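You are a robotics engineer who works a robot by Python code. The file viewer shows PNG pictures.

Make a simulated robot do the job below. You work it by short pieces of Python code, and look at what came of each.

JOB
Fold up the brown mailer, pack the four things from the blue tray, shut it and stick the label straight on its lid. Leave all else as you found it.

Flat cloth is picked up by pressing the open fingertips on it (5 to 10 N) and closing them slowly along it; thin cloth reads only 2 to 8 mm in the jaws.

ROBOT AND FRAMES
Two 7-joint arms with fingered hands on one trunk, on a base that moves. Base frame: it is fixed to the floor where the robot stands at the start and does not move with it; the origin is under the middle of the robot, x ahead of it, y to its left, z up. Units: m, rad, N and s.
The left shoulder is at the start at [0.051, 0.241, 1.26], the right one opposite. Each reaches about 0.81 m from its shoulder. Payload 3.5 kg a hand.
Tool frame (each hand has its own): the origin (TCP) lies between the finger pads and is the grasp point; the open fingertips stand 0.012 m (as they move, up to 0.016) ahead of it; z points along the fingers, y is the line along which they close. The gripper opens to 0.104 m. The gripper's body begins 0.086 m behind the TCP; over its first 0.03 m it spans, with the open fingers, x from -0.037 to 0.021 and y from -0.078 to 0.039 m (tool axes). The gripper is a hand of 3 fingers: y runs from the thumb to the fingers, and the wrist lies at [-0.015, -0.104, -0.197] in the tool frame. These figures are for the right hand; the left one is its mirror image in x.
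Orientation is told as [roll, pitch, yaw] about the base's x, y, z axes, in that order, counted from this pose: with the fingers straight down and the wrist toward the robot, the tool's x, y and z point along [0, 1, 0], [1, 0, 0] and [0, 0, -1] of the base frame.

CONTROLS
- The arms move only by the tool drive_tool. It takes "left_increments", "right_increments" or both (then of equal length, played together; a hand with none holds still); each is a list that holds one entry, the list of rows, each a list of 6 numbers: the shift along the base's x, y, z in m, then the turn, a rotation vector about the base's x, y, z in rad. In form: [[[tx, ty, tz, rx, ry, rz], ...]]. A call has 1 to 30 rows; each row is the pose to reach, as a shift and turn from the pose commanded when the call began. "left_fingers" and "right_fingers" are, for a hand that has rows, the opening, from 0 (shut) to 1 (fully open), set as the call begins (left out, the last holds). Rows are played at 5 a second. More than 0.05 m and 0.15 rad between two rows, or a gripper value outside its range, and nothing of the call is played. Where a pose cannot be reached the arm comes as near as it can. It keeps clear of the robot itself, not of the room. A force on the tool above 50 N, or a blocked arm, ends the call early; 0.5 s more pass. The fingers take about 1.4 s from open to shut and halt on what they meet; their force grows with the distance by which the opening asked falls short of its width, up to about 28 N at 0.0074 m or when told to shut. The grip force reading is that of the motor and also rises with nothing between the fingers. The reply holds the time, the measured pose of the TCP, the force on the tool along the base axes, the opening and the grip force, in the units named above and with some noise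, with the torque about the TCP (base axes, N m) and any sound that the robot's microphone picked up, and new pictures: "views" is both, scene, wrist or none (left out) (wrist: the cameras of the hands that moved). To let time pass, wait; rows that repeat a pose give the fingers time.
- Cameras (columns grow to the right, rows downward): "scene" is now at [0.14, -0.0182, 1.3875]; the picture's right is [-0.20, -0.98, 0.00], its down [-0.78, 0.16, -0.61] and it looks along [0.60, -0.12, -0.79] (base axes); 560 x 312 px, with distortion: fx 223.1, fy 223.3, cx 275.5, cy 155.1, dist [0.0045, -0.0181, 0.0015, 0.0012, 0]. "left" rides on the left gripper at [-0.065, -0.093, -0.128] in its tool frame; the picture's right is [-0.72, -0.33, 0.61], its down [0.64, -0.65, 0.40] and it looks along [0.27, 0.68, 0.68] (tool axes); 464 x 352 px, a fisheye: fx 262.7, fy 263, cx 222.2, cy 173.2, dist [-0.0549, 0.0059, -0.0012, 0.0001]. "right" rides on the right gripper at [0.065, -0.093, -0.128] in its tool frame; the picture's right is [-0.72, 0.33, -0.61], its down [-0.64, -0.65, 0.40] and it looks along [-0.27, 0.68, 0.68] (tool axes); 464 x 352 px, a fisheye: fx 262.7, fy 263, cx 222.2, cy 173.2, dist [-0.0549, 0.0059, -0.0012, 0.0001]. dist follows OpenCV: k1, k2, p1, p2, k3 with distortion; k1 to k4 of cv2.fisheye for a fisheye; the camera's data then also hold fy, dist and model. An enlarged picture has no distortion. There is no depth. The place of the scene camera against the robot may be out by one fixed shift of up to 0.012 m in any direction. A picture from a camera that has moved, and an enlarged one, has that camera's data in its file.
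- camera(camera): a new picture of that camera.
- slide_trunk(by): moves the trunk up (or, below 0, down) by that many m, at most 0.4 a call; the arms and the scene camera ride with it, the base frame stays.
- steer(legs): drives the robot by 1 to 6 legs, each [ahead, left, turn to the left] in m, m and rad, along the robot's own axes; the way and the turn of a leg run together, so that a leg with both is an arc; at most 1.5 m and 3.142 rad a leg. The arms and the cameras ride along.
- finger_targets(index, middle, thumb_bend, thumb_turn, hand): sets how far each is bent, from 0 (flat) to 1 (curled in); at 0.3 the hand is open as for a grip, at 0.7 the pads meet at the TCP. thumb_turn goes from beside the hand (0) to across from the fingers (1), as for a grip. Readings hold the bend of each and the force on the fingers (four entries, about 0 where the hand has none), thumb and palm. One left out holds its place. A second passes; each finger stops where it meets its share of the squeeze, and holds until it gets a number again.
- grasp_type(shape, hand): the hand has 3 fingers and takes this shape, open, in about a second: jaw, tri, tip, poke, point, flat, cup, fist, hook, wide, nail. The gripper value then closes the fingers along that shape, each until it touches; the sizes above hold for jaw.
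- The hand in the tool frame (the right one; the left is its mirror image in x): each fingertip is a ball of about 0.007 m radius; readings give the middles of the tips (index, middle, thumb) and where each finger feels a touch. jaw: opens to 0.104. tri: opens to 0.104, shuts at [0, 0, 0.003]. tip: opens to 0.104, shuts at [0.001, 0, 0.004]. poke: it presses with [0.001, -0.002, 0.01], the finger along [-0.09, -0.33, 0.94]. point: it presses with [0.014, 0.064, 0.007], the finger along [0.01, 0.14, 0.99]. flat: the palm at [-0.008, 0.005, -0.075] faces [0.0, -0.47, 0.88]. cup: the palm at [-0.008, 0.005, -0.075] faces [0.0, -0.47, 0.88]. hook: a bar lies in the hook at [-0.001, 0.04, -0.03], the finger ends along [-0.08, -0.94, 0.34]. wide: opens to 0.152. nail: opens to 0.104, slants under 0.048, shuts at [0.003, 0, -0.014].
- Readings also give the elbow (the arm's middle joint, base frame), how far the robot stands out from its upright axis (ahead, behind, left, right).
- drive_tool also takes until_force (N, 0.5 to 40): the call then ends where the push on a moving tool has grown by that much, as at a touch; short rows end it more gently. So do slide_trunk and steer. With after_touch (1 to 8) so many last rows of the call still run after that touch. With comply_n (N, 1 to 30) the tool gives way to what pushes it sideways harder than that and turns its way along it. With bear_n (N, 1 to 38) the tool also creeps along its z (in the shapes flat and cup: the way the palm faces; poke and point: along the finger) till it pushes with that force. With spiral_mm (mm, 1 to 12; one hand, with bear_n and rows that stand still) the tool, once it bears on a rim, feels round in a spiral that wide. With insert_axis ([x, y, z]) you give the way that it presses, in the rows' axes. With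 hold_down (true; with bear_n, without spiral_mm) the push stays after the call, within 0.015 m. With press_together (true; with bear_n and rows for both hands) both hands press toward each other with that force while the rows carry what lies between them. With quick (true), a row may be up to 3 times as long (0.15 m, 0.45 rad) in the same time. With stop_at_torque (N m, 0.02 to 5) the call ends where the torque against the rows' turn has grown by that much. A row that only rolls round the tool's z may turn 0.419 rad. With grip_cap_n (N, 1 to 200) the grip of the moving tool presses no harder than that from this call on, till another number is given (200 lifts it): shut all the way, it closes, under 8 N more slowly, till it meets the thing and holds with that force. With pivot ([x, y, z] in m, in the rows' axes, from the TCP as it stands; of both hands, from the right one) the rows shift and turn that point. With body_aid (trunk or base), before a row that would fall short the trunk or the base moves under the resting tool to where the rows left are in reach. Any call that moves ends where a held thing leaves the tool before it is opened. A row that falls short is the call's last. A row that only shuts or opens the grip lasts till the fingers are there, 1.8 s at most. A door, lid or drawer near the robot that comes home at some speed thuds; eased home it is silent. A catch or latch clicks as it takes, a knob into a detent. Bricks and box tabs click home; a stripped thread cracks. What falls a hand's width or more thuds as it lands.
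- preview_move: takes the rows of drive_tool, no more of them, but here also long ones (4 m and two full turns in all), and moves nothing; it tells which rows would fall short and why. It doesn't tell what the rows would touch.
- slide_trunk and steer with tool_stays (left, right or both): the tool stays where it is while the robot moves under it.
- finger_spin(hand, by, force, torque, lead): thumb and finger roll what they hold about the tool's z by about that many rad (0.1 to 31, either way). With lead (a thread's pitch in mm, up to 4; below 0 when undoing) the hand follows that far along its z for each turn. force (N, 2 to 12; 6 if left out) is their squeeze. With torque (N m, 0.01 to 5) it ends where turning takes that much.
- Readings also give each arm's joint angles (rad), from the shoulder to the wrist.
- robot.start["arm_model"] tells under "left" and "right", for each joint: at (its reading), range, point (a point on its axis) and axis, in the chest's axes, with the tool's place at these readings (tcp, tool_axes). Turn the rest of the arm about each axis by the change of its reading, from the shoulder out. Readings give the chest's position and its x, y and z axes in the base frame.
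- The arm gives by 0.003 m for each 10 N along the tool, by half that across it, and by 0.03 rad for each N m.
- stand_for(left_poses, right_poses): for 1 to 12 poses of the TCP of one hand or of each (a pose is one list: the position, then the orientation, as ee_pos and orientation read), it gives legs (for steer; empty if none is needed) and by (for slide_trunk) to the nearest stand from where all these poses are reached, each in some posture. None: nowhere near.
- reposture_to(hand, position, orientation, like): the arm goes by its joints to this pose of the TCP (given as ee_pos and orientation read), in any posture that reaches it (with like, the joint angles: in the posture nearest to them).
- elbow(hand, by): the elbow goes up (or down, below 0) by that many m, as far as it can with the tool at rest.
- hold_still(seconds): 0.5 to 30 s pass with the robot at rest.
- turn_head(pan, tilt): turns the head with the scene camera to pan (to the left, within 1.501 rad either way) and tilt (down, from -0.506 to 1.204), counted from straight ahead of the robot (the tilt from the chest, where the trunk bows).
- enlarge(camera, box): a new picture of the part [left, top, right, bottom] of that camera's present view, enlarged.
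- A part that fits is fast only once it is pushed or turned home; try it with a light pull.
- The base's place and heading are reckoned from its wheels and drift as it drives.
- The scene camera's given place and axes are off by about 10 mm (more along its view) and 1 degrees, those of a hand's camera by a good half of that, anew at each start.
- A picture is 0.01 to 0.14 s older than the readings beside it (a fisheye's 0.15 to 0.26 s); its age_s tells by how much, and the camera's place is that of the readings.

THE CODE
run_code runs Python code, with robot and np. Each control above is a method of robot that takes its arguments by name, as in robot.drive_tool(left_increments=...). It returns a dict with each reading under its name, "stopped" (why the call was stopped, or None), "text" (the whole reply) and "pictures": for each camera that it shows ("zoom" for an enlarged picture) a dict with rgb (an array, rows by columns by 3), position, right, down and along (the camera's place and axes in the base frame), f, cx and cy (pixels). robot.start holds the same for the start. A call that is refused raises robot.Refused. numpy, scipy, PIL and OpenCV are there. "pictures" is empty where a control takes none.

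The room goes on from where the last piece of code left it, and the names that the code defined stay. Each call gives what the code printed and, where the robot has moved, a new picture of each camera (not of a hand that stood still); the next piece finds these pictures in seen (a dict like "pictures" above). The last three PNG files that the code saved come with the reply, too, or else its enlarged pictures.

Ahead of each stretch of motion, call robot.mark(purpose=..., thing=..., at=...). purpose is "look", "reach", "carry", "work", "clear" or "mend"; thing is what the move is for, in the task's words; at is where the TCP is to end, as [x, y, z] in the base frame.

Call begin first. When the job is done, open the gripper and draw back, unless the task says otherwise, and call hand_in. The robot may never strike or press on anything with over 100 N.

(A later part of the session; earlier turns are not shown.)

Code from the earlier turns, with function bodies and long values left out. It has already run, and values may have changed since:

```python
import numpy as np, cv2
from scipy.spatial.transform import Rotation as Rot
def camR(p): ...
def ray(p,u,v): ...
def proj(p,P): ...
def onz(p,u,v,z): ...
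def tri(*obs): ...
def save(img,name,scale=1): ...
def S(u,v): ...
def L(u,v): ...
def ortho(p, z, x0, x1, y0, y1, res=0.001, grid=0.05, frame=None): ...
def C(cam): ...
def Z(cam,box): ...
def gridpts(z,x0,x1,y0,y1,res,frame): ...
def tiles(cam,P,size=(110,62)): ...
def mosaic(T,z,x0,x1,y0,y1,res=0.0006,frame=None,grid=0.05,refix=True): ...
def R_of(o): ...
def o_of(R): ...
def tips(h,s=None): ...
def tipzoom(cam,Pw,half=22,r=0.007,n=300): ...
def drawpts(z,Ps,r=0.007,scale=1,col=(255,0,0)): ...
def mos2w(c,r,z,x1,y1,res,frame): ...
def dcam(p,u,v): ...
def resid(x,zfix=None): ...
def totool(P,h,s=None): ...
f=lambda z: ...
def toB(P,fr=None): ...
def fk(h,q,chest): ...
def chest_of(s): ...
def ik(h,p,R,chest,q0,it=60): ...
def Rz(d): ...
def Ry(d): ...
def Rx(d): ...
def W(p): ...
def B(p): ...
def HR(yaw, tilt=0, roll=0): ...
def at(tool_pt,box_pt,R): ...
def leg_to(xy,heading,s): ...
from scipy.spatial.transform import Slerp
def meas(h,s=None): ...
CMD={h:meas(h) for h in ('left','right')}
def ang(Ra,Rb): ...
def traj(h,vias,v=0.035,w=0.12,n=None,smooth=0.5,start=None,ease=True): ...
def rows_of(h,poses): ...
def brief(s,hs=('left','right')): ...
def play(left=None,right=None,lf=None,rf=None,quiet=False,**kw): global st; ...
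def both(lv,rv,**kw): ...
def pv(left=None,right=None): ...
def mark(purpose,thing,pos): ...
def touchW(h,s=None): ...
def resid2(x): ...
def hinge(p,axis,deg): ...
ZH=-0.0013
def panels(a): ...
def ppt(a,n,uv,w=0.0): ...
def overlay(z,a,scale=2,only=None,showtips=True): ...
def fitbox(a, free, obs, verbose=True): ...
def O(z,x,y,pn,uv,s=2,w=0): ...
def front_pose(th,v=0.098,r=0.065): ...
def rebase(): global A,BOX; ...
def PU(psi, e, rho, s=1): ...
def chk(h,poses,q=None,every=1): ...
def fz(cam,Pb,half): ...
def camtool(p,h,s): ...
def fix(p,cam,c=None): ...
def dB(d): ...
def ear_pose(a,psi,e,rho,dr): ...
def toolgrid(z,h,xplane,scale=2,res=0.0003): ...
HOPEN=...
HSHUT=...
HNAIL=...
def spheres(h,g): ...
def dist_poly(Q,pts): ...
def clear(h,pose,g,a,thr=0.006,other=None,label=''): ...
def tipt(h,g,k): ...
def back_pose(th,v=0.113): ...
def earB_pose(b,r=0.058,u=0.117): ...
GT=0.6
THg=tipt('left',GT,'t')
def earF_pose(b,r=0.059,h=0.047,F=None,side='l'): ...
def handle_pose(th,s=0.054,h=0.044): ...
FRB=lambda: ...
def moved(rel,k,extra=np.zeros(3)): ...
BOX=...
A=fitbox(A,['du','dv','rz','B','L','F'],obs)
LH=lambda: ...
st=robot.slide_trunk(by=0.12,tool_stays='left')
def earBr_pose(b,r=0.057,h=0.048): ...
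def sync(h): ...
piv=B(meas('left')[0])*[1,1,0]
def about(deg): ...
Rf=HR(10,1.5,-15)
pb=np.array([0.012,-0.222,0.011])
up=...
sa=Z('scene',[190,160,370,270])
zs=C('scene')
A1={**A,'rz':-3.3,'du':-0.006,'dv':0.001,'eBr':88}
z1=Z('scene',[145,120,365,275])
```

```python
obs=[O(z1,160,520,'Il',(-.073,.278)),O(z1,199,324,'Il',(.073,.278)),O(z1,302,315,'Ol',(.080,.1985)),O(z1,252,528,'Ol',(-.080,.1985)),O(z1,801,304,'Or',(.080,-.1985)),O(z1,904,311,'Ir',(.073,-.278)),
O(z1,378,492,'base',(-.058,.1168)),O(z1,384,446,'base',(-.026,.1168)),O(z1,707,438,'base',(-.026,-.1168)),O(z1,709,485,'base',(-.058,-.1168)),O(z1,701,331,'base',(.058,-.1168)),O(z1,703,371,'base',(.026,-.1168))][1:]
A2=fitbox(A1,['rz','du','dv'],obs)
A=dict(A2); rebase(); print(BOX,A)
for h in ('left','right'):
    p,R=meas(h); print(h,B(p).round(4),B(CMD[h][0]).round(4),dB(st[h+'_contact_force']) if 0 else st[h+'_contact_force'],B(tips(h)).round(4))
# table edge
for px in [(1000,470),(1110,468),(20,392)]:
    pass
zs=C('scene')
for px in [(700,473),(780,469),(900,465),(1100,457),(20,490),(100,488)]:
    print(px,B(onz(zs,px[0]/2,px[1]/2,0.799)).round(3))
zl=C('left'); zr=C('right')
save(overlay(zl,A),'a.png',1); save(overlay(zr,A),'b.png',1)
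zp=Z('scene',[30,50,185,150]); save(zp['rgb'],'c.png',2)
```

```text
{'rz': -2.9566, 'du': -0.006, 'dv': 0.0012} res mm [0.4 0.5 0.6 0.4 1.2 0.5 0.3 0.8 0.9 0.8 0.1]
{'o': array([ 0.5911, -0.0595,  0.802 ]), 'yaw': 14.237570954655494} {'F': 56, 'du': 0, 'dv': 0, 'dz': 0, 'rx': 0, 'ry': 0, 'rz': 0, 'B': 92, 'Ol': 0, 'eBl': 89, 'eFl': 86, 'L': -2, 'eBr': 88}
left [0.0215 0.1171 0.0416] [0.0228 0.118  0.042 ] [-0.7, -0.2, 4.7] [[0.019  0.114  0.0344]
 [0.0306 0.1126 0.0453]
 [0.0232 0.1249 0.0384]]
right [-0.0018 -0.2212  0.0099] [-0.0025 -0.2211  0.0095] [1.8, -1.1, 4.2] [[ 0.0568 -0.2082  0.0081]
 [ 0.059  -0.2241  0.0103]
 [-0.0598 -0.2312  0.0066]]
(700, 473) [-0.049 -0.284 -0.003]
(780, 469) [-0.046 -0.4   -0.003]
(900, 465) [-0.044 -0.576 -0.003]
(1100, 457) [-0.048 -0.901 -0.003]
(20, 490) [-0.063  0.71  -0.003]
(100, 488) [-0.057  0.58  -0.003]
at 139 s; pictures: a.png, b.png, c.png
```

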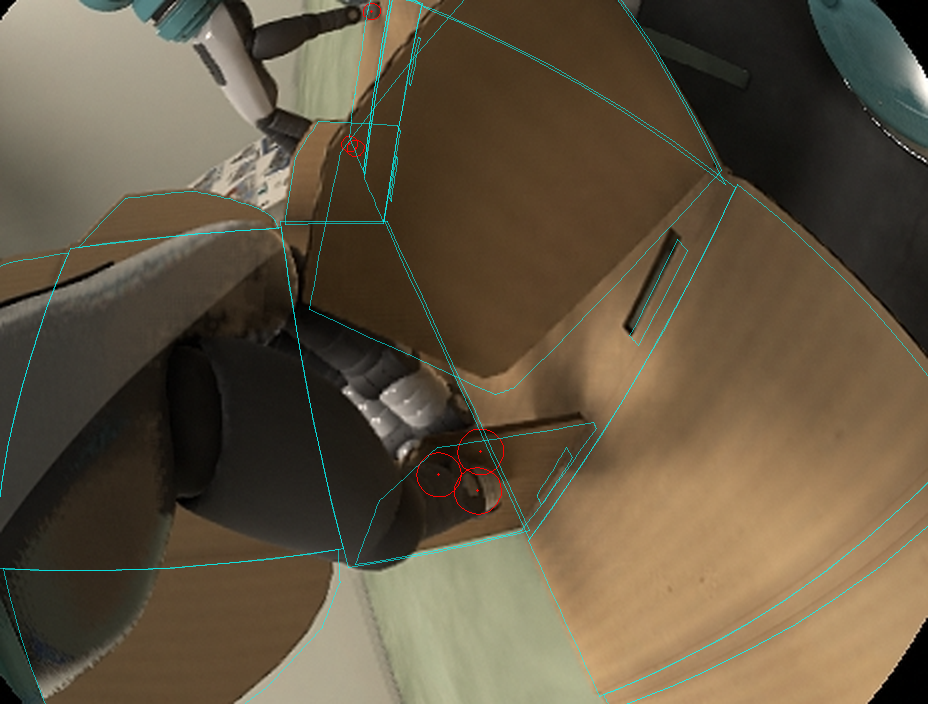

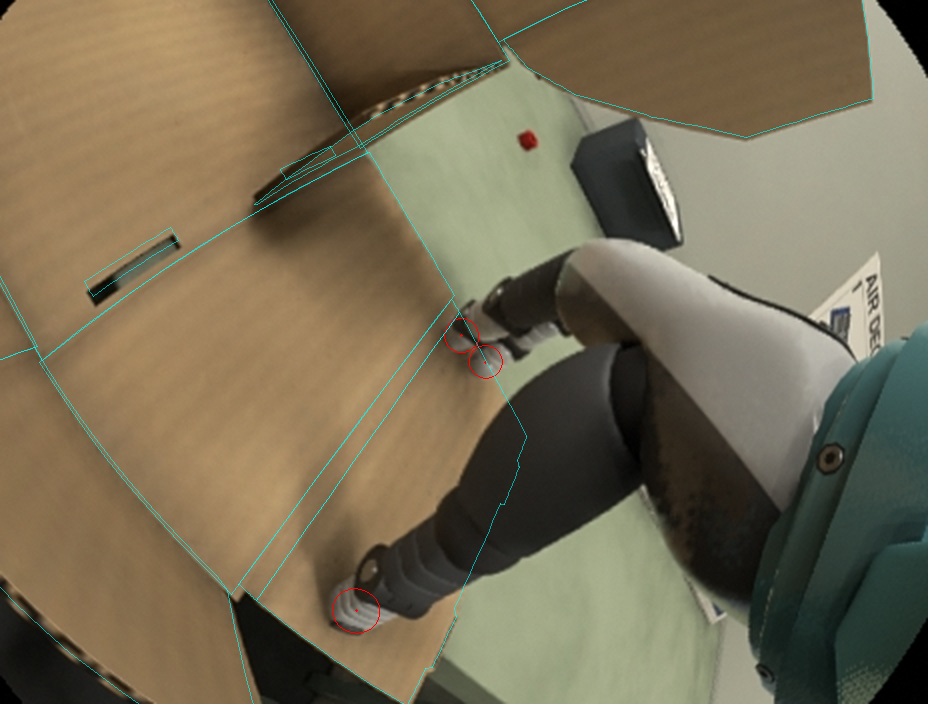

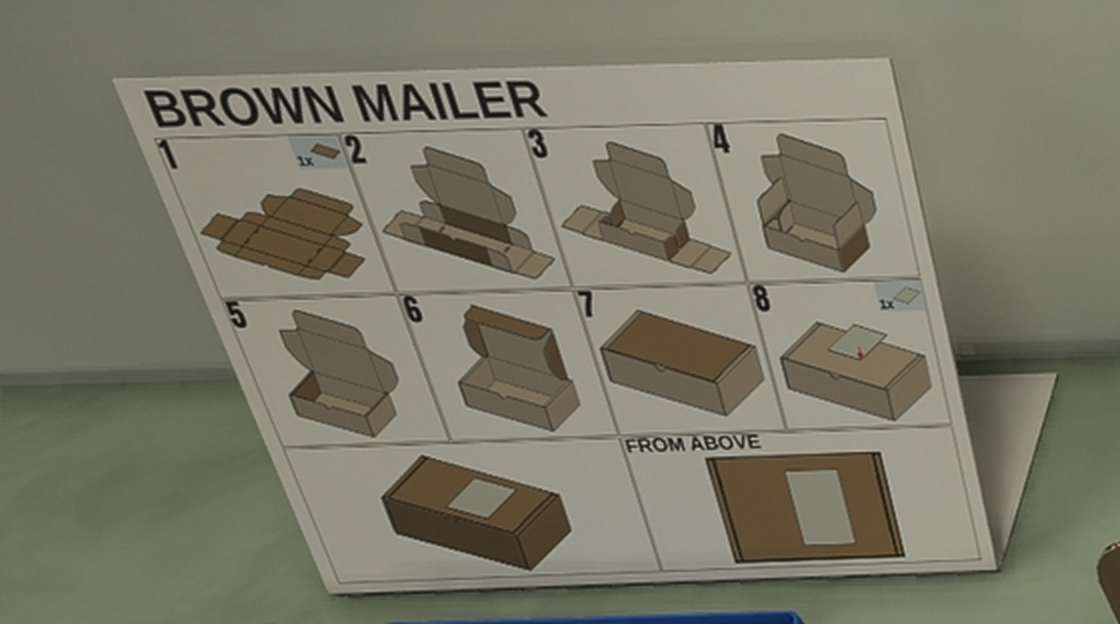

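```python
print(HOPEN,HSHUT,HNAIL,THg,ZH)
pL,RL=CMD['left']
print('left R vs HR', ang(RL,HR(-90,0,38)), ang(RL,HR(-87,0,38)))
def rollL(d,dz=0):
    p,R=CMD['left']; c=p+R@np.array([0,0,0.003]); Q=Rot.from_rotvec(R[:,1]*np.radians(d)).as_matrix()
    return (c+Q@(p-c)+[0,0,dz],Q@R)
a={**A,'F':91,'eFl':88}
for d in (0,8,12,15,18,21,24):
    ps=rollL(d); print(d,dB(ps[1][:,2]).round(2) if 0 else (Rz(-BOX['yaw'])@ps[1][:,2]).round(2),end=' '); clear('left',ps,0.03,a,thr=0.012)
def wall_pose(F,h=0.056,v=-0.108):
    R=HR(np.interp(F,[50,91],[15,25]),np.interp(F,[50,91],[32,20])); a={**A,'F':F}
    return (at(THg*[-1,1,1],ppt(a,'F',(-0.079-h,v),-0.0103),R),R),a
for F in (56,70,80,91):
    ps,a=wall_pose(F); clear('right',ps,GT,a,thr=0.012,other=LH(),label=str(F))
def earR(b,r=0.059,h=0.047,F=89):
    R=HR(np.interp(b,[0,45,90,165],[30,50,55,30]),np.interp(b,[0,60,165],[20,15,0]))
    a={**A,'F':F,'eFr':b}
    return (at(THg*[-1,1,1],ppt(a,'eFr',(-0.079-h,-(0.1205+r)),-0.0103),R),R),a
for b in (0,20,40,60,75,90,110,130,150,165):
    ps,a=earR(b); clear('right',ps,GT,a,thr=0.012,other=LH(),label='ear %d'%b)
```

```text
{'i': [(-0.012, 0.026, -0.079), (-0.009, 0.0417, -0.037), (-0.007, 0.049, -0.0135), (-0.0056, 0.0573, 0.002)], 'm': [(0.015, 0.026, -0.079), (0.013, 0.0645, -0.04), (0.0115, 0.0655, -0.012), (0.0107, 0.0588, 0.004)], 't': [(-0.006, -0.04, -0.092), (-0.003, -0.047, -0.05), (0, -0.054, -0.018), (0, -0.0586, 0.0025)]} {'i': [(-0.012, 0.026, -0.079), (-0.009, 0.023, -0.034), (-0.007, 0.015, -0.011), (-0.006, 0.007, 0.004)], 'm': [(0.015, 0.026, -0.079), (0.013, 0.037, -0.026), (0.0115, 0.021, -0.004), (0.011, 0.007, 0.004)], 't': [(-0.006, -0.04, -0.092), (-0.003, -0.029, -0.051), (0, -0.016, -0.017), (0, -0.008, 0.003)]} {'i': [(-0.012, 0.026, -0.079), (-0.007, 0.052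, -0.042), (-0.003, 0.043, -0.021), (-0.001, 0.028, -0.014)], 'm': [(0.015, 0.026, -0.079), (0.012, 0.03, -0.025), (0.01, 0.004, -0.029), (0.0087, -0.003, -0.046)], 't': [(-0.006, -0.04, -0.092), (-0.004, -0.054, -0.055), (-0.002, -0.048, -0.025), (-0.0026, -0.0287, -0.015)]} [ 0.     -0.0384  0.0027] -0.0013
left R vs HR 0.05160240466446433 0.0007574728953654037
0 [ 0.61  0.03 -0.79]  {'t_tip|eBl': -3, 't_dist|eBl': -2, 'm_tip|eBl': 3, 'i_tip|eBl': 4, 't_mid|eBl': 5, 'i_dist|eBl': 6, 'm_dist|eBl': 6, 't_mid|eFl': 7, 't_dist|eFl': 9}
8 [ 0.72  0.04 -0.69]  {'t_tip|eBl': -3, 't_dist|eBl': -2, 'm_tip|eBl': 3, 'i_tip|eBl': 4, 't_mid|eFl': 5, 't_mid|eBl': 5, 'i_dist|eBl': 6, 'm_dist|eBl': 6, 't_dist|eFl': 7}
12 [ 0.77  0.04 -0.64]  {'t_tip|eBl': -3, 't_dist|eBl': -2, 'm_tip|eBl': 3, 't_mid|eFl': 4, 't_mid|eBl': 4, 'i_tip|eBl': 4, 'i_dist|eBl': 6, 't_dist|eFl': 7, 'm_dist|eBl': 7, 't_prox|eFl': 12}
15 [ 0.8   0.04 -0.6 ]  {'t_tip|eBl': -3, 't_dist|eBl': -2, 't_mid|eFl': 3, 'm_tip|eBl': 3, 't_mid|eBl': 4, 'i_tip|eBl': 4, 't_dist|eFl': 6, 'i_dist|eBl': 6, 'm_dist|eBl': 7, 'palm|F': 9, 'palm|eFl': 9, 't_prox|eFl': 11}
18 [ 0.83  0.04 -0.56]  {'t_tip|eBl': -3, 't_dist|eBl': -2, 't_mid|eFl': 3, 'm_tip|eBl': 3, 'palm|F': 4, 't_mid|eBl': 4, 'i_tip|eBl': 4, 'palm|eFl': 5, 't_dist|eFl': 6, 'i_dist|eBl': 6, 'm_dist|eBl': 7, 't_prox|eFl': 10}
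21 [ 0.86  0.04 -0.52]  {'t_tip|eBl': -3, 'palm|F': -2, 't_dist|eBl': -2, 'palm|eFl': 0, 't_mid|eFl': 3, 'm_tip|eBl': 3, 't_mid|eBl': 4, 'i_tip|eBl': 4, 't_dist|eFl': 5, 'i_dist|eBl': 6, 'm_dist|eBl': 7, 't_prox|eFl': 10}
24 [ 0.88  0.05 -0.47]  {'palm|F': -7, 'palm|eFl': -6, 't_tip|eBl': -3, 't_dist|eBl': -2, 't_mid|eFl': 2, 'm_tip|eBl': 3, 't_mid|eBl': 4, 'i_tip|eBl': 4, 't_dist|eFl': 5, 'i_dist|eBl': 6, 'm_dist|eBl': 7, 't_prox|eFl': 10}
56 {'t_dist|F': -3, 't_tip|F': 0, 't_mid|F': 1, 't_dist|eFr': 3, 't_mid|eFr': 6, 't_tip|eFr': 7}
70 {'t_dist|F': 0, 't_tip|F': 0, 't_mid|F': 4, 't_dist|eFr': 5, 't_tip|eFr': 7, 't_mid|eFr': 8}
80 {'t_tip|F': 0, 't_dist|F': 1, 't_mid|F': 6, 't_dist|eFr': 6, 't_tip|eFr': 7, 't_mid|eFr': 9}
91 {'t_tip|F': 0, 't_dist|F': 1, 't_dist|eFr': 7, 't_tip|eFr': 7, 't_mid|F': 9, 't_mid|eFr': 12}
ear 0 {'t_tip|eFr': 0, 't_dist|eFr': 1, 't_mid|eFr': 9}
ear 20 {'t_tip|eFr': 0, 't_dist|eFr': 1, 't_mid|eFr': 9}
ear 40 {'t_tip|eFr': 0, 't_dist|eFr': 1, 'm_tip|eBr': 2, 'm_dist|eBr': 5, 't_mid|eFr': 8, 'i_tip|eBr': 11}
ear 60 {'t_tip|eFr': 0, 't_dist|eFr': 1, 't_mid|eFr': 7, 'm_tip|eBr': 8, 'm_dist|eBr': 9}
ear 75 {'t_tip|eFr': 0, 't_dist|eFr': 1, 't_mid|eFr': 5}
ear 90 {'t_dist|eFr': 0, 't_tip|eFr': 0, 't_mid|eFr': 4}
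ear 110 {'t_dist|eFr': 0, 't_tip|eFr': 0, 't_mid|eFr': 1}
ear 130 {'t_dist|eFr': -1, 't_mid|eFr': 0, 't_tip|eFr': 0}
ear 150 {'t_dist|eFr': -2, 't_tip|eFr': 0, 't_mid|eFr': 1}
ear 165 {'t_dist|eFr': -1, 't_tip|eFr': 0, 't_mid|eFr': 1}
at 139 s; pictures: none, as the robot has not moved
```

```python
def earR(b,r=0.059,h=0.049,F=None):
    F=np.interp(b,[0,40,90,130,165],[64,66,60,55,52]) if F is None else F
    R=HR(np.interp(b,[0,45,90,165],[20,35,35,5]),np.interp(b,[0,60,165],[32,24,-5]))
    a={**A,'F':F,'eFr':b}
    return (at(THg*[-1,1,1],ppt(a,'eFr',(-0.079-h,-(0.1205+r)),-0.0103),R),R),a
for b in (0,20,40,60,75,90,110,130,150,165):
    ps,a=earR(b); print(B(ps[0]+ps[1]@THg).round(3),end=' '); clear('right',ps,GT,a,thr=0.012,other=LH(),label='ear %d'%b)
def wall_pose(F,h=0.058,v=0.03):
    R=HR(np.interp(F,[50,91],[8,8]),np.interp(F,[50,91],[34,22])); a={**A,'F':F,'eFr':88}
    return (at(THg*[-1,1,1],ppt(a,'F',(-0.079-h,v),-0.0103),R),R),a
for F in (52,70,80,91):
    ps,a=wall_pose(F); clear('right',ps,GT,a,thr=0.025,other=('left',rollL(22),0.03),label=str(F))
R0=earR(0)[0][1]
thb=lambda p,R:(at(THg,p,R),R)
v0=[thb((-0.060,-0.232,0.028),HR(8,12,-8)),thb((-0.105,-0.228,0.030),HR(15,26,0)),thb((-0.135,-0.205,0.032),R0),earR(0,F=50)[0]]
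T1=traj('right',v0+[earR(b)[0] for b in (0,20,40,60,80,100,120,140,155,165)],v=[0.035]*4+[0.02]*10,w=0.11,smooth=0.4)
print(len(T1))
for i,ps in enumerate(T1[:11]): 
    g=max(0.6,1-0.14*(i+1)); clear('right',ps,g,A,thr=0.008,label=str(i)+str(B(ps[0]+ps[1]@THg).round(3)))
chk('right',T1,every=4); print(pv(right=T1)['text'])
chk('right',[wall_pose(F)[0] for F in (52,70,91)]); chk('left',[rollL(d) for d in (10,20,26)]); print(pv(left=[rollL(d) for d in (6,12,18,24)])['text'])
```

```text
[-0.109 -0.18   0.039] ear 0 {'t_dist|eFr': 0, 't_tip|eFr': 0, 't_mid|eFr': 6}
[-0.089 -0.179  0.048] ear 20 {'t_dist|eFr': 0, 't_tip|eFr': 0, 't_mid|eFr': 7}
[-0.071 -0.171  0.056] ear 40 {'t_dist|eFr': 0, 't_tip|eFr': 0, 't_mid|eFr': 7}
[-0.059 -0.158  0.063] ear 60 {'t_dist|eFr': 0, 't_tip|eFr': 0, 't_mid|eFr': 7}
[-0.054 -0.144  0.068] ear 75 {'t_dist|eFr': 0, 't_tip|eFr': 0, 't_mid|eFr': 7}
[-0.052 -0.13   0.071] ear 90 {'t_dist|eFr': 0, 't_tip|eFr': 0, 't_mid|eFr': 7}
[-0.056 -0.109  0.071] ear 110 {'t_tip|eFr': 0, 't_dist|eFr': 1, 't_mid|eFr': 8}
[-0.065 -0.089  0.068] ear 130 {'t_tip|eFr': 0, 't_dist|eFr': 1, 't_mid|eFr': 11}
[-0.078 -0.074  0.06 ] ear 150 {'t_tip|eFr': 0, 't_dist|eFr': 2}
[-0.09  -0.066  0.052] ear 165 {'t_tip|eFr': 0, 't_dist|eFr': 3}
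52 {'t_dist|F': -2, 't_tip|F': 0, 't_mid|F': 3, 'i_tip|OTHER': 20, 'i_dist|OTHER': 21}
70 {'t_dist|F': 0, 't_tip|F': 0, 't_mid|F': 6, 'i_tip|OTHER': 19, 'i_dist|OTHER': 19, 'i_mid|OTHER': 21}
80 {'t_tip|F': 0, 't_dist|F': 1, 't_mid|F': 9, 'i_tip|OTHER': 16, 'i_dist|OTHER': 16, 'i_mid|OTHER': 19}
91 {'t_tip|F': 0, 't_dist|F': 2, 't_mid|F': 11, 'i_tip|OTHER': 14, 'i_dist|OTHER': 14, 'i_mid|OTHER': 18}
19
0[-0.045 -0.228  0.011] {'t_tip|Ir': 3, 't_tip|table': 6, 't_dist|Ir': 8}
1[-0.055 -0.231  0.022] {}
2[-0.068 -0.231  0.028] {}
3[-0.084 -0.23   0.029] {}
4[-0.1   -0.228  0.03 ] {}
5[-0.12  -0.216  0.031] {}
6[-0.126 -0.194  0.031] {}
7[-0.11  -0.18   0.037] {'t_dist|eFr': -7, 't_tip|eFr': -5, 't_mid|eFr': 3}
8[-0.093 -0.179  0.046] {'t_dist|eFr': 6, 't_tip|eFr': 6}
9[-0.077 -0.174  0.053] {}
10[-0.064 -0.163  0.06 ] {}
0 0.0000 [-0.27  0.35 -0.48  1.97 -0.49 -1.07  0.7 ] elb [-0.34 -0.39  0.25] wr [-0.129 -0.209  0.204] cam [-0.121 -0.145  0.12 ]
4 0.0000 [-0.71  0.37 -0.3   2.06 -0.99 -0.4   1.19] elb [-0.44 -0.42  0.3 ] wr [-0.235 -0.275  0.185] cam [-0.216 -0.188  0.126]
8 0.0000 [-0.75 -0.15  0.02  2.06 -1.99  0.35  1.77] elb [-0.48 -0.28  0.3 ] wr [-0.229 -0.259  0.186] cam [-0.223 -0.168  0.132]
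12 0.0000 [-0.48 -0.4   0.03  2.14 -2.81  0.87  2.26] elb [-0.42 -0.2   0.27] wr [-0.143 -0.205  0.245] cam [-0.162 -0.121  0.182]
13 0.0171 [-0.48 -0.4   0.    2.12 -2.86  0.85  2.35] elb [-0.42 -0.2   0.27] wr [-0.142 -0.196  0.242] cam [-0.156 -0.093  0.189]
14 0.0357 [-0.49 -0.4  -0.    2.09 -2.86  0.82  2.42] elb [-0.42 -0.2   0.27] wr [-0.145 -0.192  0.235] cam [-0.152 -0.068  0.192]
15 0.0523 [-0.5  -0.4  -0.    2.07 -2.86  0.79  2.48] elb [-0.42 -0.2   0.28] wr [-0.15  -0.19   0.227] cam [-0.148 -0.046  0.193]
16 0.0674 [-0.51 -0.4   0.    2.04 -2.86  0.78  2.55] elb [-0.43 -0.2   0.28] wr [-0.154 -0.189  0.218] cam [-0.144 -0.026  0.192]
17 0.0804 [-0.52 -0.4   0.01  2.02 -2.86  0.77  2.63] elb [-0.43 -0.2   0.28] wr [-0.159 -0.189  0.21 ] cam [-0.141 -0.011  0.189]
18 0.0861 [-0.52 -0.4   0.01  2.01 -2.86  0.77  2.67] elb [-0.43 -0.2   0.28] wr [-0.161 -0.19   0.206] cam [-0.139 -0.005  0.187]
PREVIEW 19 rows: every row is in reach
right fingertips at the last pose, as now bent (base frame): [[0.61, -0.108, 0.846], [0.614, -0.125, 0.844], [0.5, -0.154, 0.856]]
every row is in reach
right fingertips at the last pose, as now bent (base frame): [[0.61, -0.108, 0.846], [0.614, -0.125, 0.844], [0.5, -0.154, 0.856]]
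0 0.0000 [-0.36 -0.12 -0.9   1.53 -1.68 -0.93  1.56] elb [-0.4  -0.25  0.25] wr [-0.283 -0.008  0.169] cam [-0.247  0.078  0.118]
1 0.0001 [-0.38 -0.18 -0.82  1.63 -1.52 -0.85  1.33] elb [-0.4  -0.24  0.25] wr [-0.256 -0.006  0.195] cam [-0.225  0.079  0.14 ]
2 0.0002 [-0.36 -0.25 -0.72  1.68 -1.3  -0.82  1.06] elb [-0.4  -0.22  0.26] wr [-0.22  -0.004  0.217] cam [-0.195  0.081  0.158]
0 0.0000 [ 0.54  0.77 -1.36  1.69  0.03 -0.17 -0.34] elb [-0.29  0.39  0.32] wr [-0.119  0.215  0.185] cam [-0.121  0.204  0.079]
1 0.0000 [ 0.26  0.7  -1.07  1.65 -0.23 -0.05 -0.41] elb [-0.34  0.36  0.29] wr [-0.142  0.214  0.159] cam [-0.126  0.203  0.054]
2 0.0001 [ 0.12  0.62 -0.89  1.6  -0.34  0.06 -0.49] elb [-0.36  0.34  0.27] wr [-0.154  0.213  0.141] cam [-0.126  0.203  0.039]
PREVIEW 4 rows: every row is in reach
left fingertips at the last pose, as now bent (base frame): [[0.582, 0.058, 0.834], [0.588, 0.058, 0.847], [0.581, 0.069, 0.839]]
every row is in reach
left fingertips at the last pose, as now bent (base frame): [[0.582, 0.058, 0.834], [0.588, 0.058, 0.847], [0.581, 0.069, 0.839]]
at 139 s; pictures: scene
```

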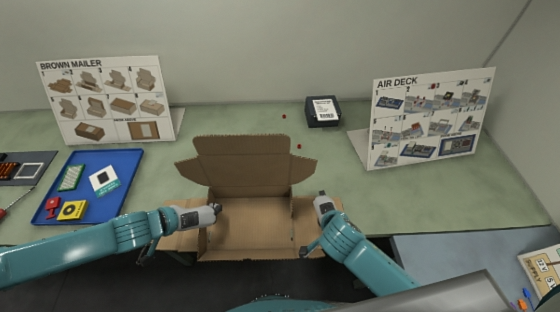

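```python
def earR(b,r=0.059,h=0.047,F=None):
    F=np.interp(b,[0,40,90,130,165],[64,66,60,55,52]) if F is None else F
    R=HR(np.interp(b,[0,90,165],[8,2,-12]),np.interp(b,[0,60,165],[30,20,-2]))
    a={**A,'F':F,'eFr':b}
    return (at(THg*[-1,1,1],ppt(a,'eFr',(-0.079-h,-(0.1205+r)),-0.0103),R),R),a
ok=True
for b in (0,20,40,60,75,90,110,130,150,165):
    ps,a=earR(b); r=clear('right',ps,GT,a,thr=0.008,other=LH(),label='ear %d'%b); ok&=all(k.endswith('eFr') for k in r)
R0=earR(0)[0][1]
v0=[thb((-0.056,-0.232,0.026),HR(7,10,-10)),thb((-0.105,-0.228,0.030),HR(8,24,0)),thb((-0.135,-0.205,0.032),R0),earR(0,F=50)[0]]
T1=traj('right',v0+[earR(b)[0] for b in (0,20,40,60,80,100,120,140,155,165)],v=[0.033]*4+[0.018]*10,w=0.11,smooth=0.4)
chk('right',T1,every=4); r=pv(right=T1); ok&='every row' in r['text']; print(ok,len(T1))
if ok:
    p,R=CMD['left']; mark('work','hold the mailer down',p+[0,0,-0.004])
    play(left=[(p+[0,0,-0.002],R),(p+[0,0,-0.004],R)])
    mark('work','right front ear of the mailer',T1[-1][0])
    play(right=T1,rf=GT)
    z1=Z('scene',[190,170,350,275]); a={**A,'F':52,'eFr':165}
    save(overlay(z1,a),'a.png',1); zr=C('right'); save(overlay(zr,a),'b.png',1)
```

```text
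ear 0 {'t_dist|eFr': 0, 't_tip|eFr': 0, 't_mid|eFr': 4}
ear 20 {'t_dist|eFr': 0, 't_tip|eFr': 0, 't_mid|eFr': 3}
ear 40 {'t_dist|eFr': -1, 't_tip|eFr': 0, 't_mid|eFr': 2}
ear 60 {'t_dist|eFr': -2, 't_tip|eFr': 0, 't_mid|eFr': 2}
ear 75 {'t_dist|eFr': -2, 't_tip|eFr': 0, 't_mid|eFr': 2}
ear 90 {'t_dist|eFr': -1, 't_tip|eFr': 0, 't_mid|eFr': 4}
ear 110 {'t_dist|eFr': 0, 't_tip|eFr': 0, 't_mid|eFr': 6}
ear 130 {'t_tip|eFr': 0, 't_dist|eFr': 1}
ear 150 {'t_tip|eFr': 0, 't_dist|eFr': 2}
ear 165 {'t_tip|eFr': 0, 't_dist|eFr': 3}
0 0.0000 [-0.27  0.34 -0.48  1.97 -0.49 -1.08  0.7 ] elb [-0.34 -0.39  0.25] wr [-0.129 -0.209  0.205] cam [-0.121 -0.145  0.12 ]
4 0.0000 [-0.73  0.3  -0.3   2.07 -1.12 -0.46  1.29] elb [-0.46 -0.4   0.3 ] wr [-0.247 -0.259  0.185] cam [-0.219 -0.175  0.127]
8 0.0000 [-0.71  0.04 -0.28  2.06 -1.11 -0.37  1.06] elb [-0.47 -0.33  0.29] wr [-0.237 -0.211  0.194] cam [-0.205 -0.127  0.137]
12 0.0000 [-0.41  0.02 -0.45  2.1  -0.71 -0.93  0.7 ] elb [-0.4  -0.3   0.25] wr [-0.165 -0.149  0.246] cam [-0.139 -0.068  0.182]
16 0.0000 [-0.35 -0.27 -0.47  1.94 -0.83 -1.18  0.75] elb [-0.39 -0.22  0.25] wr [-0.149 -0.073  0.255] cam [-0.124  0.004  0.186]
17 0.0002 [-0.35 -0.29 -0.47  1.92 -0.83 -1.2   0.77] elb [-0.39 -0.21  0.26] wr [-0.15  -0.068  0.253] cam [-0.124  0.008  0.183]
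PREVIEW 18 rows: every row is in reach
right fingertips at the last pose, as now bent (base frame): [[0.618, -0.136, 0.849], [0.618, -0.153, 0.847], [0.5, -0.147, 0.853]]
True 18
t 140.2 stopped: None
  left tcpB [0.0193 0.1161 0.0388] err [-0.0034 -0.0019  0.0008] 0.021 F [-3.7  0.3 10.2] w 0.0 g 27.7 ff [19.1, 8.1, 0.0, 0.1, 27.4, 0.0]
     tipsB [[0.0168, 0.113, 0.0316], [0.0284, 0.1117, 0.0425], [0.021, 0.1239, 0.0356]]
  right tcpB [-0.0023 -0.2212  0.01  ] err [ 0.0002 -0.0001  0.0005] 0.005 F [ 2.2 -0.   4. ] w 0.0957 g 0.0 ff [0.2, 0.1, 0.0, 0.1, 3.8, 0.0]
     tipsB [[0.0552, -0.2073, 0.0082], [0.0584, -0.2242, 0.0104], [-0.0616, -0.2302, 0.0076]]
   | left_touch: [[-0.0058, -0.0008, 0.0038], [0.0108, -0.0004, 0.0026], [-0.0003, -0.0039, 0.004]]
   | right_touch: [-, -, [0.0021, -0.0631, 0.0071]]
   | left joints allow a turn about the tool's z of: [0.698, -1.396]
t 145.2 stopped: None
  left tcpB [0.0209 0.1188 0.0393] err [-0.0018  0.0008  0.0013] 0.021 F [-1.7  0.5  9. ] w 0.0 g 27.8 ff [19.0, 8.0, 0.0, 0.0, 27.5, 0.0]
     tipsB [[0.0185, 0.1157, 0.0321], [0.0327, 0.1142, 0.045], [0.0226, 0.1266, 0.0361]]
  right tcpB [-0.0522 -0.0739  0.0513] err [-0.0007 -0.     -0.0005] 0.007 F [-0.1 -0.3  0.4] w 0.0629 g 0.0 ff [0.0, 0.1, 0.0, 0.0, 0.6, 0.1]
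     tipsB [[-0.0143, -0.0752, 0.0464], [-0.0168, -0.0931, 0.0458], [-0.0917, -0.0641, 0.0505]]
   | left_touch: [[-0.0061, -0.0005, 0.0041], [0.0127, 0.0, 0.003], [-0.0002, -0.0041, 0.0024]]
   | right_touch: [-, -, [0.0043, -0.0438, 0.0124]]
   | right joints allow a turn about the tool's z of: [0.175, -5.061]
at 145 s; pictures: scene, right, a.png, b.png
```

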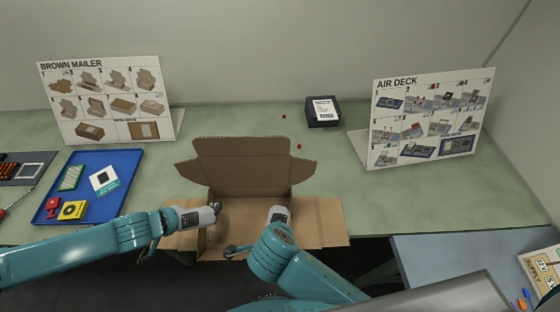

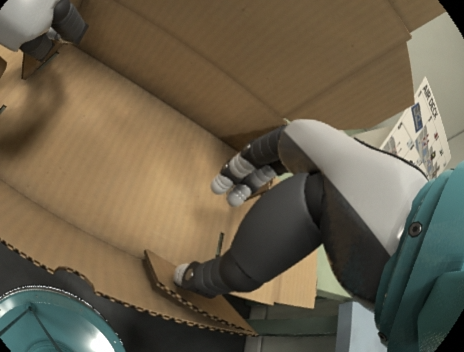

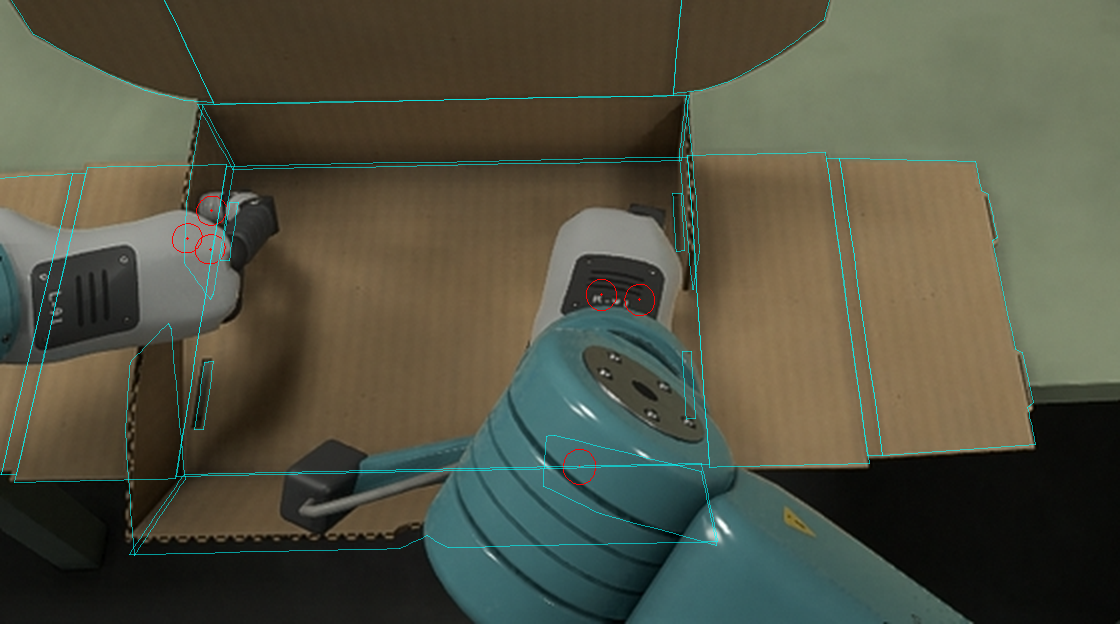

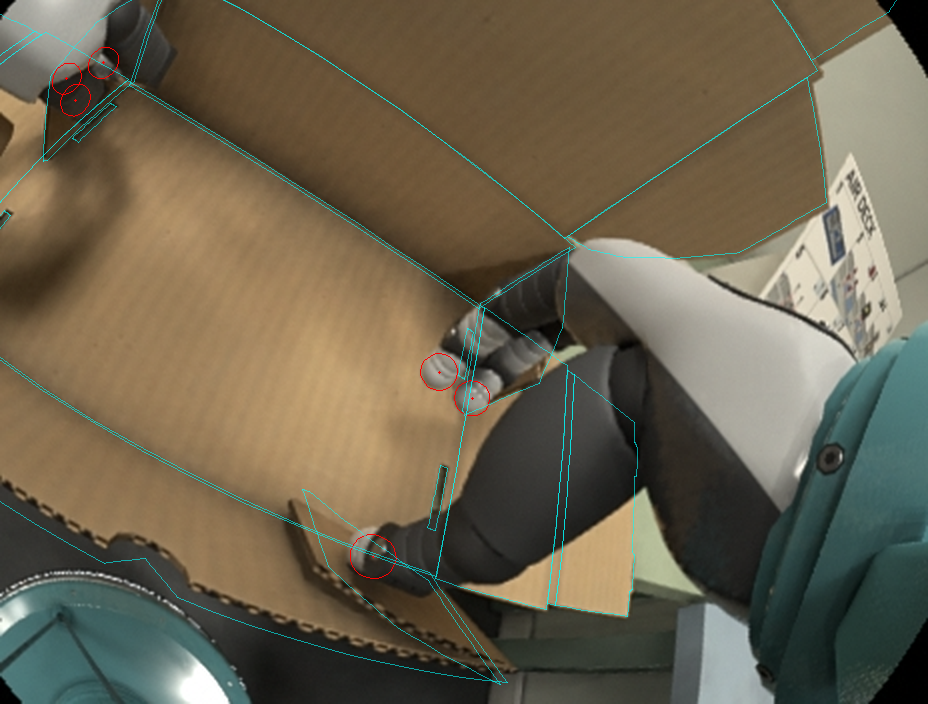

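```python
A.update(F=58,eFr=100)
v1=[thb((-0.090,-0.045,0.072),HR(-8,4,0)),thb((-0.112,-0.010,0.086),HR(-2,16,0)),thb((-0.140,0.018,0.074),HR(5,28,0)),wall_pose(47)[0]]
T2=traj('right',v1+[wall_pose(F)[0] for F in (56,65,74,83,91)],v=[0.03]*3+[0.022]+[0.012]*5,w=0.11,smooth=0.4)
for i,ps in enumerate(T2[:9]): clear('right',ps,GT,A,thr=0.008,other=LH(),label=str(i)+str(B(ps[0]+ps[1]@THg).round(3)))
r=pv(right=T2); ok='every row' in r['text']; print(ok,len(T2))
if ok:
    mark('work','front wall of the mailer',T2[-1][0])
    play(right=T2)
    z1=Z('scene',[160,170,320,275]); a={**A,'F':91,'eFr':92}
    save(overlay(z1,a),'a.png',1); zr=C('right'); save(overlay(zr,a),'b.png',1); zl=C('left'); save(overlay(zl,a),'c.png',1)
```

```text
0[-0.09  -0.057  0.059] {}
1[-0.093 -0.041  0.073] {}
2[-0.102 -0.026  0.08 ] {}
3[-0.112 -0.011  0.084] {}
4[-0.124  0.001  0.081] {}
5[-0.135  0.013  0.075] {}
6[-0.135  0.022  0.062] {'t_tip|F': 8}
7[-0.128  0.027  0.043] {}
8[-0.12  0.03  0.04] {'t_dist|F': 3, 't_tip|F': 4, 't_mid|F': 6}
PREVIEW 13 rows: right hand would fall short: row 2, 3, 4, 5, 6, 7, 8, 9, 10, 11, 12, 13 (row 2: the arm would meet the robot's body; short by 0.005 m and 0.017 rad; another posture of the arm reaches the last pose; with body_aid the robot looks for a place from which the rows are in reach)
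right fingertips at the last pose, as now bent (base frame): [[0.563, -0.02, 0.886], [0.57, -0.035, 0.886], [0.497, -0.052, 0.858]]
False 13
at 145 s; pictures: scene
```

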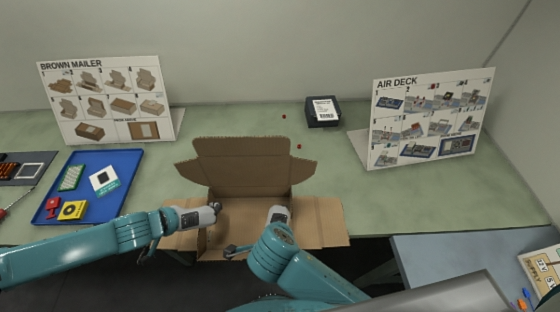

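```python
def mk(yaw,roll,v,t0=32,t1=20):
    def wp(F,h=0.058):
        R=HR(yaw,np.interp(F,[50,91],[t0,t1]),roll); a={**A,'F':F,'eFr':88}
        return (at(THg,ppt(a,'F',(-0.079-h,v),-0.0103),R),R),a
    v1=[thb((-0.090,-0.050,0.074),HR(-12+(yaw+12)*.25,4,roll*.35)),thb((-0.112,-0.05+(v+.05)*.5,0.086),HR(-12+(yaw+12)*.6,t0*.5,roll*.7)),thb((-0.140,-0.05+(v+.05)*.85,0.074),HR(yaw,t0*.85,roll)),wp(47)[0]]
    return traj('right',v1+[wp(F)[0] for F in (56,65,74,83,91)],v=[0.03]*3+[0.022]+[0.012]*5,w=0.12,smooth=0.4),wp
for yaw,roll,v in [(20,20,0.02),(30,15,0.01),(10,30,0.02),(35,0,0.0),(25,25,0.0),(40,15,-0.01)]:
    T2,wp=mk(yaw,roll,v); r=pv(right=T2); print(yaw,roll,v,len(T2))
    for F in (56,91):
        ps,a=wp(F); clear('right',ps,GT,a,thr=0.015,other=('left',rollL(22),0.03),label='   '+str(F))
```

```text
PREVIEW 13 rows: right hand would fall short: row 4, 5, 6, 7, 8, 9 (row 4: the arm would meet the robot's body; short by 0.02 m and 0.122 rad; another posture of the arm reaches the last pose; with body_aid the robot looks for a place from which the rows are in reach)
right fingertips at the last pose, as now bent (base frame): [[0.563, -0.024, 0.884], [0.573, -0.036, 0.878], [0.5, -0.062, 0.858]]
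20 20 0.02 13
   56 {'t_dist|F': -4, 't_mid|F': 0, 't_tip|F': 0}
   91 {'t_tip|F': 0, 't_dist|F': 1, 't_mid|F': 7}
PREVIEW 14 rows: right hand would fall short: row 4, 5, 6, 7, 8, 9 (row 4: the arm would meet the robot's body; short by 0.012 m and 0.087 rad; another posture of the arm reaches the last pose; with body_aid the robot looks for a place from which the rows are in reach)
right fingertips at the last pose, as now bent (base frame): [[0.556, -0.022, 0.884], [0.568, -0.033, 0.88], [0.502, -0.072, 0.858]]
30 15 0.01 14
   56 {'t_dist|F': -3, 't_tip|F': 0, 't_mid|F': 2}
   91 {'t_tip|F': 0, 't_dist|F': 1, 't_mid|F': 9}
PREVIEW 13 rows: right hand would fall short: row 4, 5, 6, 7, 8, 9 (row 4: the arm would meet the robot's body; short by 0.016 m and 0.105 rad; another posture of the arm reaches the last pose; with body_aid the robot looks for a place from which the rows are in reach)
right fingertips at the last pose, as now bent (base frame): [[0.57, -0.039, 0.883], [0.577, -0.052, 0.875], [0.5, -0.061, 0.858]]
10 30 0.02 13
   56 {'t_dist|F': -3, 't_tip|F': 0, 't_mid|F': 1}
   91 {'t_tip|F': 0, 't_dist|F': 1, 't_mid|F': 7}
PREVIEW 15 rows: right hand would fall short: row 4, 5, 6, 7, 8, 9, 10, 11, 12 (row 4: the arm would meet the robot's body; short by 0.014 m and 0.105 rad; another posture of the arm reaches the last pose; with body_aid the robot looks for a place from which the rows are in reach)
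right fingertips at the last pose, as now bent (base frame): [[0.549, -0.023, 0.883], [0.562, -0.033, 0.884], [0.505, -0.082, 0.858]]
35 0 0.0 15
   56 {'t_dist|F': -3, 't_tip|F': 0, 't_mid|F': 1}
   91 {'t_tip|F': 0, 't_dist|F': 1, 't_mid|F': 10}
PREVIEW 14 rows: right hand would fall short: row 5, 6, 7, 8 (row 5: the arm would meet the robot's body; short by 0.015 m and 0.122 rad; another posture of the arm reaches the last pose; with body_aid the robot looks for a place from which the rows are in reach)
right fingertips at the last pose, as now bent (base frame): [[0.566, -0.04, 0.884], [0.576, -0.051, 0.877], [0.504, -0.081, 0.858]]
25 25 0.0 14
   56 {'t_dist|F': -5, 't_mid|F': -3, 't_tip|F': 0}
   91 {'t_dist|F': 0, 't_tip|F': 0, 't_mid|F': 5}
PREVIEW 15 rows: right hand would fall short: row 5, 6, 7, 8 (row 5: the arm would meet the robot's body; short by 0.006 m and 0.052 rad; another posture of the arm reaches the last pose; with body_aid the robot looks for a place from which the rows are in reach)
right fingertips at the last pose, as now bent (base frame): [[0.552, -0.033, 0.884], [0.566, -0.042, 0.88], [0.507, -0.091, 0.858]]
40 15 -0.01 15
   56 {'t_dist|F': -7, 't_mid|F': -3, 't_tip|F': 0}
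   91 {'t_dist|F': 0, 't_tip|F': 0, 't_mid|F': 5}
at 145 s; pictures: scene
```

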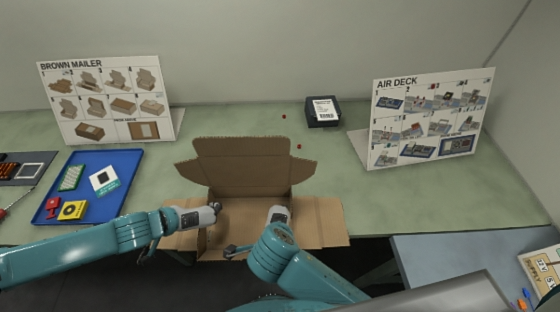

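```python
def mk(yaw,roll,v,t0=8,t1=12):
    def wp(F,back=0):
        R=HR(yaw,np.interp(F,[50,91],[t0,t1]),roll); a={**A,'F':F,'eFr':88}
        e=ppt(a,'F',(-0.154,v),-0.003); pt=e+[-0.0085-back,0,-np.interp(F,[50,91],[0.008,0.013])]
        return (at(THg,pt,R),R),a
    v1=[thb((-0.090,-0.050,0.074),HR(-12+(yaw+12)*.25,0,roll*.35)),thb((-0.112,-0.05+(v+.05)*.5,0.086),HR(-12+(yaw+12)*.6,t0*.4,roll*.7)),thb((-0.137,-0.05+(v+.05)*.85,0.076),HR(yaw,t0*.7,roll)),wp(56,0.009)[0]]
    return traj('right',v1+[wp(F)[0] for F in (56,65,74,83,91)],v=[0.03]*3+[0.022]+[0.012]*5,w=0.12,smooth=0.4),wp
for yaw,roll,v,t0 in [(20,5,0.02,6),(30,0,0.02,6),(15,15,0.02,8),(30,10,0.01,4)]:
    T2,wp=mk(yaw,roll,v,t0); r=pv(right=T2); print(yaw,roll,v,len(T2))
    for F in (56,70,91):
        ps,a=wp(F); clear('right',ps,GT,a,thr=0.015,other=('left',rollL(22),0.03),label='   '+str(F))
```

```text
PREVIEW 12 rows: right hand would fall short: row 4, 5, 6, 7 (row 4: the arm would meet the robot's body; short by 0.021 m and 0.105 rad; another posture of the arm reaches the last pose; with body_aid the robot looks for a place from which the rows are in reach)
right fingertips at the last pose, as now bent (base frame): [[0.56, -0.016, 0.877], [0.57, -0.03, 0.876], [0.499, -0.062, 0.862]]
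20 5 0.02 12
   56 {'t_dist|F': 1, 't_tip|F': 5, 't_mid|F': 13, 'i_tip|OTHER': 14, 'i_dist|OTHER': 14}
   70 {'t_dist|F': 2, 't_tip|F': 4, 't_mid|F': 12, 'i_tip|OTHER': 13, 'i_dist|OTHER': 13}
   91 {'t_tip|F': 1, 't_dist|F': 2, 'i_tip|OTHER': 9, 't_mid|F': 10, 'i_dist|OTHER': 10}
PREVIEW 13 rows: right hand would fall short: row 4, 5, 6, 7, 8 (row 4: the arm would meet the robot's body; short by 0.01 m and 0.052 rad; another posture of the arm reaches the last pose; with body_aid the robot looks for a place from which the rows are in reach)
right fingertips at the last pose, as now bent (base frame): [[0.55, -0.005, 0.877], [0.563, -0.017, 0.877], [0.499, -0.062, 0.862]]
30 0 0.02 13
   56 {'t_dist|F': 2, 't_tip|F': 5, 'i_dist|OTHER': 6, 'i_tip|OTHER': 6, 'i_mid|OTHER': 8, 'm_dist|OTHER': 11, 'm_mid|OTHER': 12, 't_mid|F': 13}
   70 {'i_tip|OTHER': 0, 'i_dist|OTHER': 1, 't_dist|F': 2, 't_tip|F': 4, 'i_mid|OTHER': 6, 'm_dist|OTHER': 10, 'm_mid|OTHER': 11, 't_mid|F': 12, 'm_tip|OTHER': 14}
   91 {'i_dist|OTHER': -1, 'i_tip|OTHER': 0, 't_tip|F': 1, 't_dist|F': 2, 'i_mid|OTHER': 3, 'm_tip|OTHER': 10, 'm_dist|OTHER': 10, 't_mid|F': 11, 'm_mid|OTHER': 14}
PREVIEW 12 rows: right hand would fall short: row 4, 5, 6, 7 (row 4: the arm would meet the robot's body; short by 0.018 m and 0.087 rad; another posture of the arm reaches the last pose; with body_aid the robot looks for a place from which the rows are in reach)
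right fingertips at the last pose, as now bent (base frame): [[0.565, -0.024, 0.878], [0.574, -0.038, 0.874], [0.499, -0.062, 0.862]]
15 15 0.02 12
   56 {'t_dist|F': 1, 't_tip|F': 5, 't_mid|F': 12}
   70 {'t_dist|F': 2, 't_tip|F': 4, 't_mid|F': 11}
   91 {'t_dist|F': 1, 't_tip|F': 1, 't_mid|F': 9}
PREVIEW 13 rows: every row is in reach
right fingertips at the last pose, as now bent (base frame): [[0.554, -0.017, 0.878], [0.567, -0.028, 0.875], [0.501, -0.072, 0.862]]
30 10 0.01 13
   56 {'t_dist|F': 1, 't_tip|F': 5, 't_mid|F': 12}
   70 {'t_dist|F': 1, 't_tip|F': 4, 't_mid|F': 11, 'i_tip|OTHER': 11, 'i_dist|OTHER': 13}
   91 {'t_dist|F': 1, 't_tip|F': 1, 't_mid|F': 10, 'i_tip|OTHER': 11, 'i_dist|OTHER': 12}
at 145 s; pictures: scene
```

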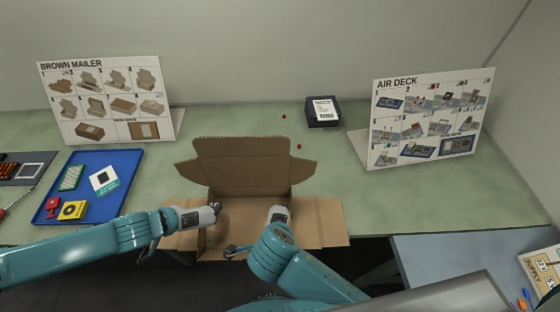

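```python
for yaw,roll,v,t0 in [(28,16,0.02,4),(30,20,0.02,4),(28,10,-0.021,6)]:
    T2,wp=mk(yaw,roll,v,t0); r=pv(right=T2); print(yaw,roll,v,len(T2))
    ps,a=wp(91); c=clear('right',ps,GT,a,thr=0.015,other=('left',rollL(22),0.03))
    if 'every row' in r['text'] and min([x for k,x in c.items() if 'OTHER' in k]+[99])>=8: break
for i,ps in enumerate(T2[:9]): clear('right',ps,GT,A,thr=0.008,other=LH(),label=str(i)+str(B(ps[0]+ps[1]@THg).round(3)))
if 'every row' in r['text']:
    mark('work','front wall of the mailer',T2[-1][0])
    play(right=T2)
    z1=Z('scene',[160,170,320,275]); a={**A,'F':91,'eFr':92}
    save(overlay(z1,a),'a.png',1); zr=C('right'); save(overlay(zr,a),'b.png',1); zl=C('left'); save(overlay(zl,a),'c.png',1)
```

```text
PREVIEW 13 rows: every row is in reach
right fingertips at the last pose, as now bent (base frame): [[0.555, -0.01, 0.878], [0.567, -0.022, 0.874], [0.499, -0.062, 0.862]]
28 16 0.02 13
 {'t_dist|F': 1, 't_tip|F': 1, 'i_tip|OTHER': 4, 'i_dist|OTHER': 6, 't_mid|F': 8, 'i_mid|OTHER': 14}
PREVIEW 14 rows: every row is in reach
right fingertips at the last pose, as now bent (base frame): [[0.554, -0.009, 0.878], [0.566, -0.02, 0.872], [0.499, -0.062, 0.862]]
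30 20 0.02 14
 {'t_dist|F': 0, 't_tip|F': 1, 'i_tip|OTHER': 3, 'i_dist|OTHER': 5, 't_mid|F': 7, 'm_tip|OTHER': 14, 'm_dist|OTHER': 14, 'i_mid|OTHER': 14}
PREVIEW 13 rows: every row is in reach
right fingertips at the last pose, as now bent (base frame): [[0.564, -0.049, 0.878], [0.576, -0.061, 0.875], [0.509, -0.102, 0.862]]
28 10 -0.021 13
 {'t_dist|F': 1, 't_tip|F': 1, 't_mid|F': 9}
0[-0.09  -0.061  0.058] {}
1[-0.091 -0.052  0.071] {}
2[-0.099 -0.044  0.079] {}
3[-0.109 -0.038  0.084] {}
4[-0.12  -0.033  0.083] {}
5[-0.13  -0.029  0.079] {}
6[-0.137 -0.025  0.069] {}
7[-0.137 -0.021  0.053] {}
8[-0.127 -0.021  0.053] {'t_dist|F': -1, 't_tip|F': 3}
t 148.2 stopped: None
  left tcpB [0.021  0.1187 0.0395] err [-0.0018  0.0007  0.0015] 0.020 F [0.2 1.  9.5] w 0.0 g 28.0 ff [18.7, 8.1, 0.0, 0.1, 27.2, 0.0]
     tipsB [[0.0185, 0.1156, 0.0323], [0.0328, 0.1141, 0.0452], [0.0226, 0.1265, 0.0363]]
  right tcpB [-0.0546 -0.006   0.0707] err [-0.0002 -0.0007 -0.0005] 0.005 F [-2.9 -1.2  1. ] w 0.0629 g 0.1 ff [0.0, 0.0, 0.0, 0.0, 1.1, 0.0]
     tipsB [[-0.0242, 0.0167, 0.0761], [-0.0147, 0.0017, 0.0726], [-0.0899, -0.0219, 0.0593]]
   | left_touch: [[-0.0055, -0.0012, 0.0044], [0.012, -0.0005, 0.0024], [0.0003, -0.0033, 0.0026]]
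   | right_touch: [-, -, [-0.0036, -0.034, 0.0028]]
   | right joints allow a turn about the tool's z of: [0.524, -5.934]
at 148 s; pictures: scene, right, a.png, b.png, c.png
```

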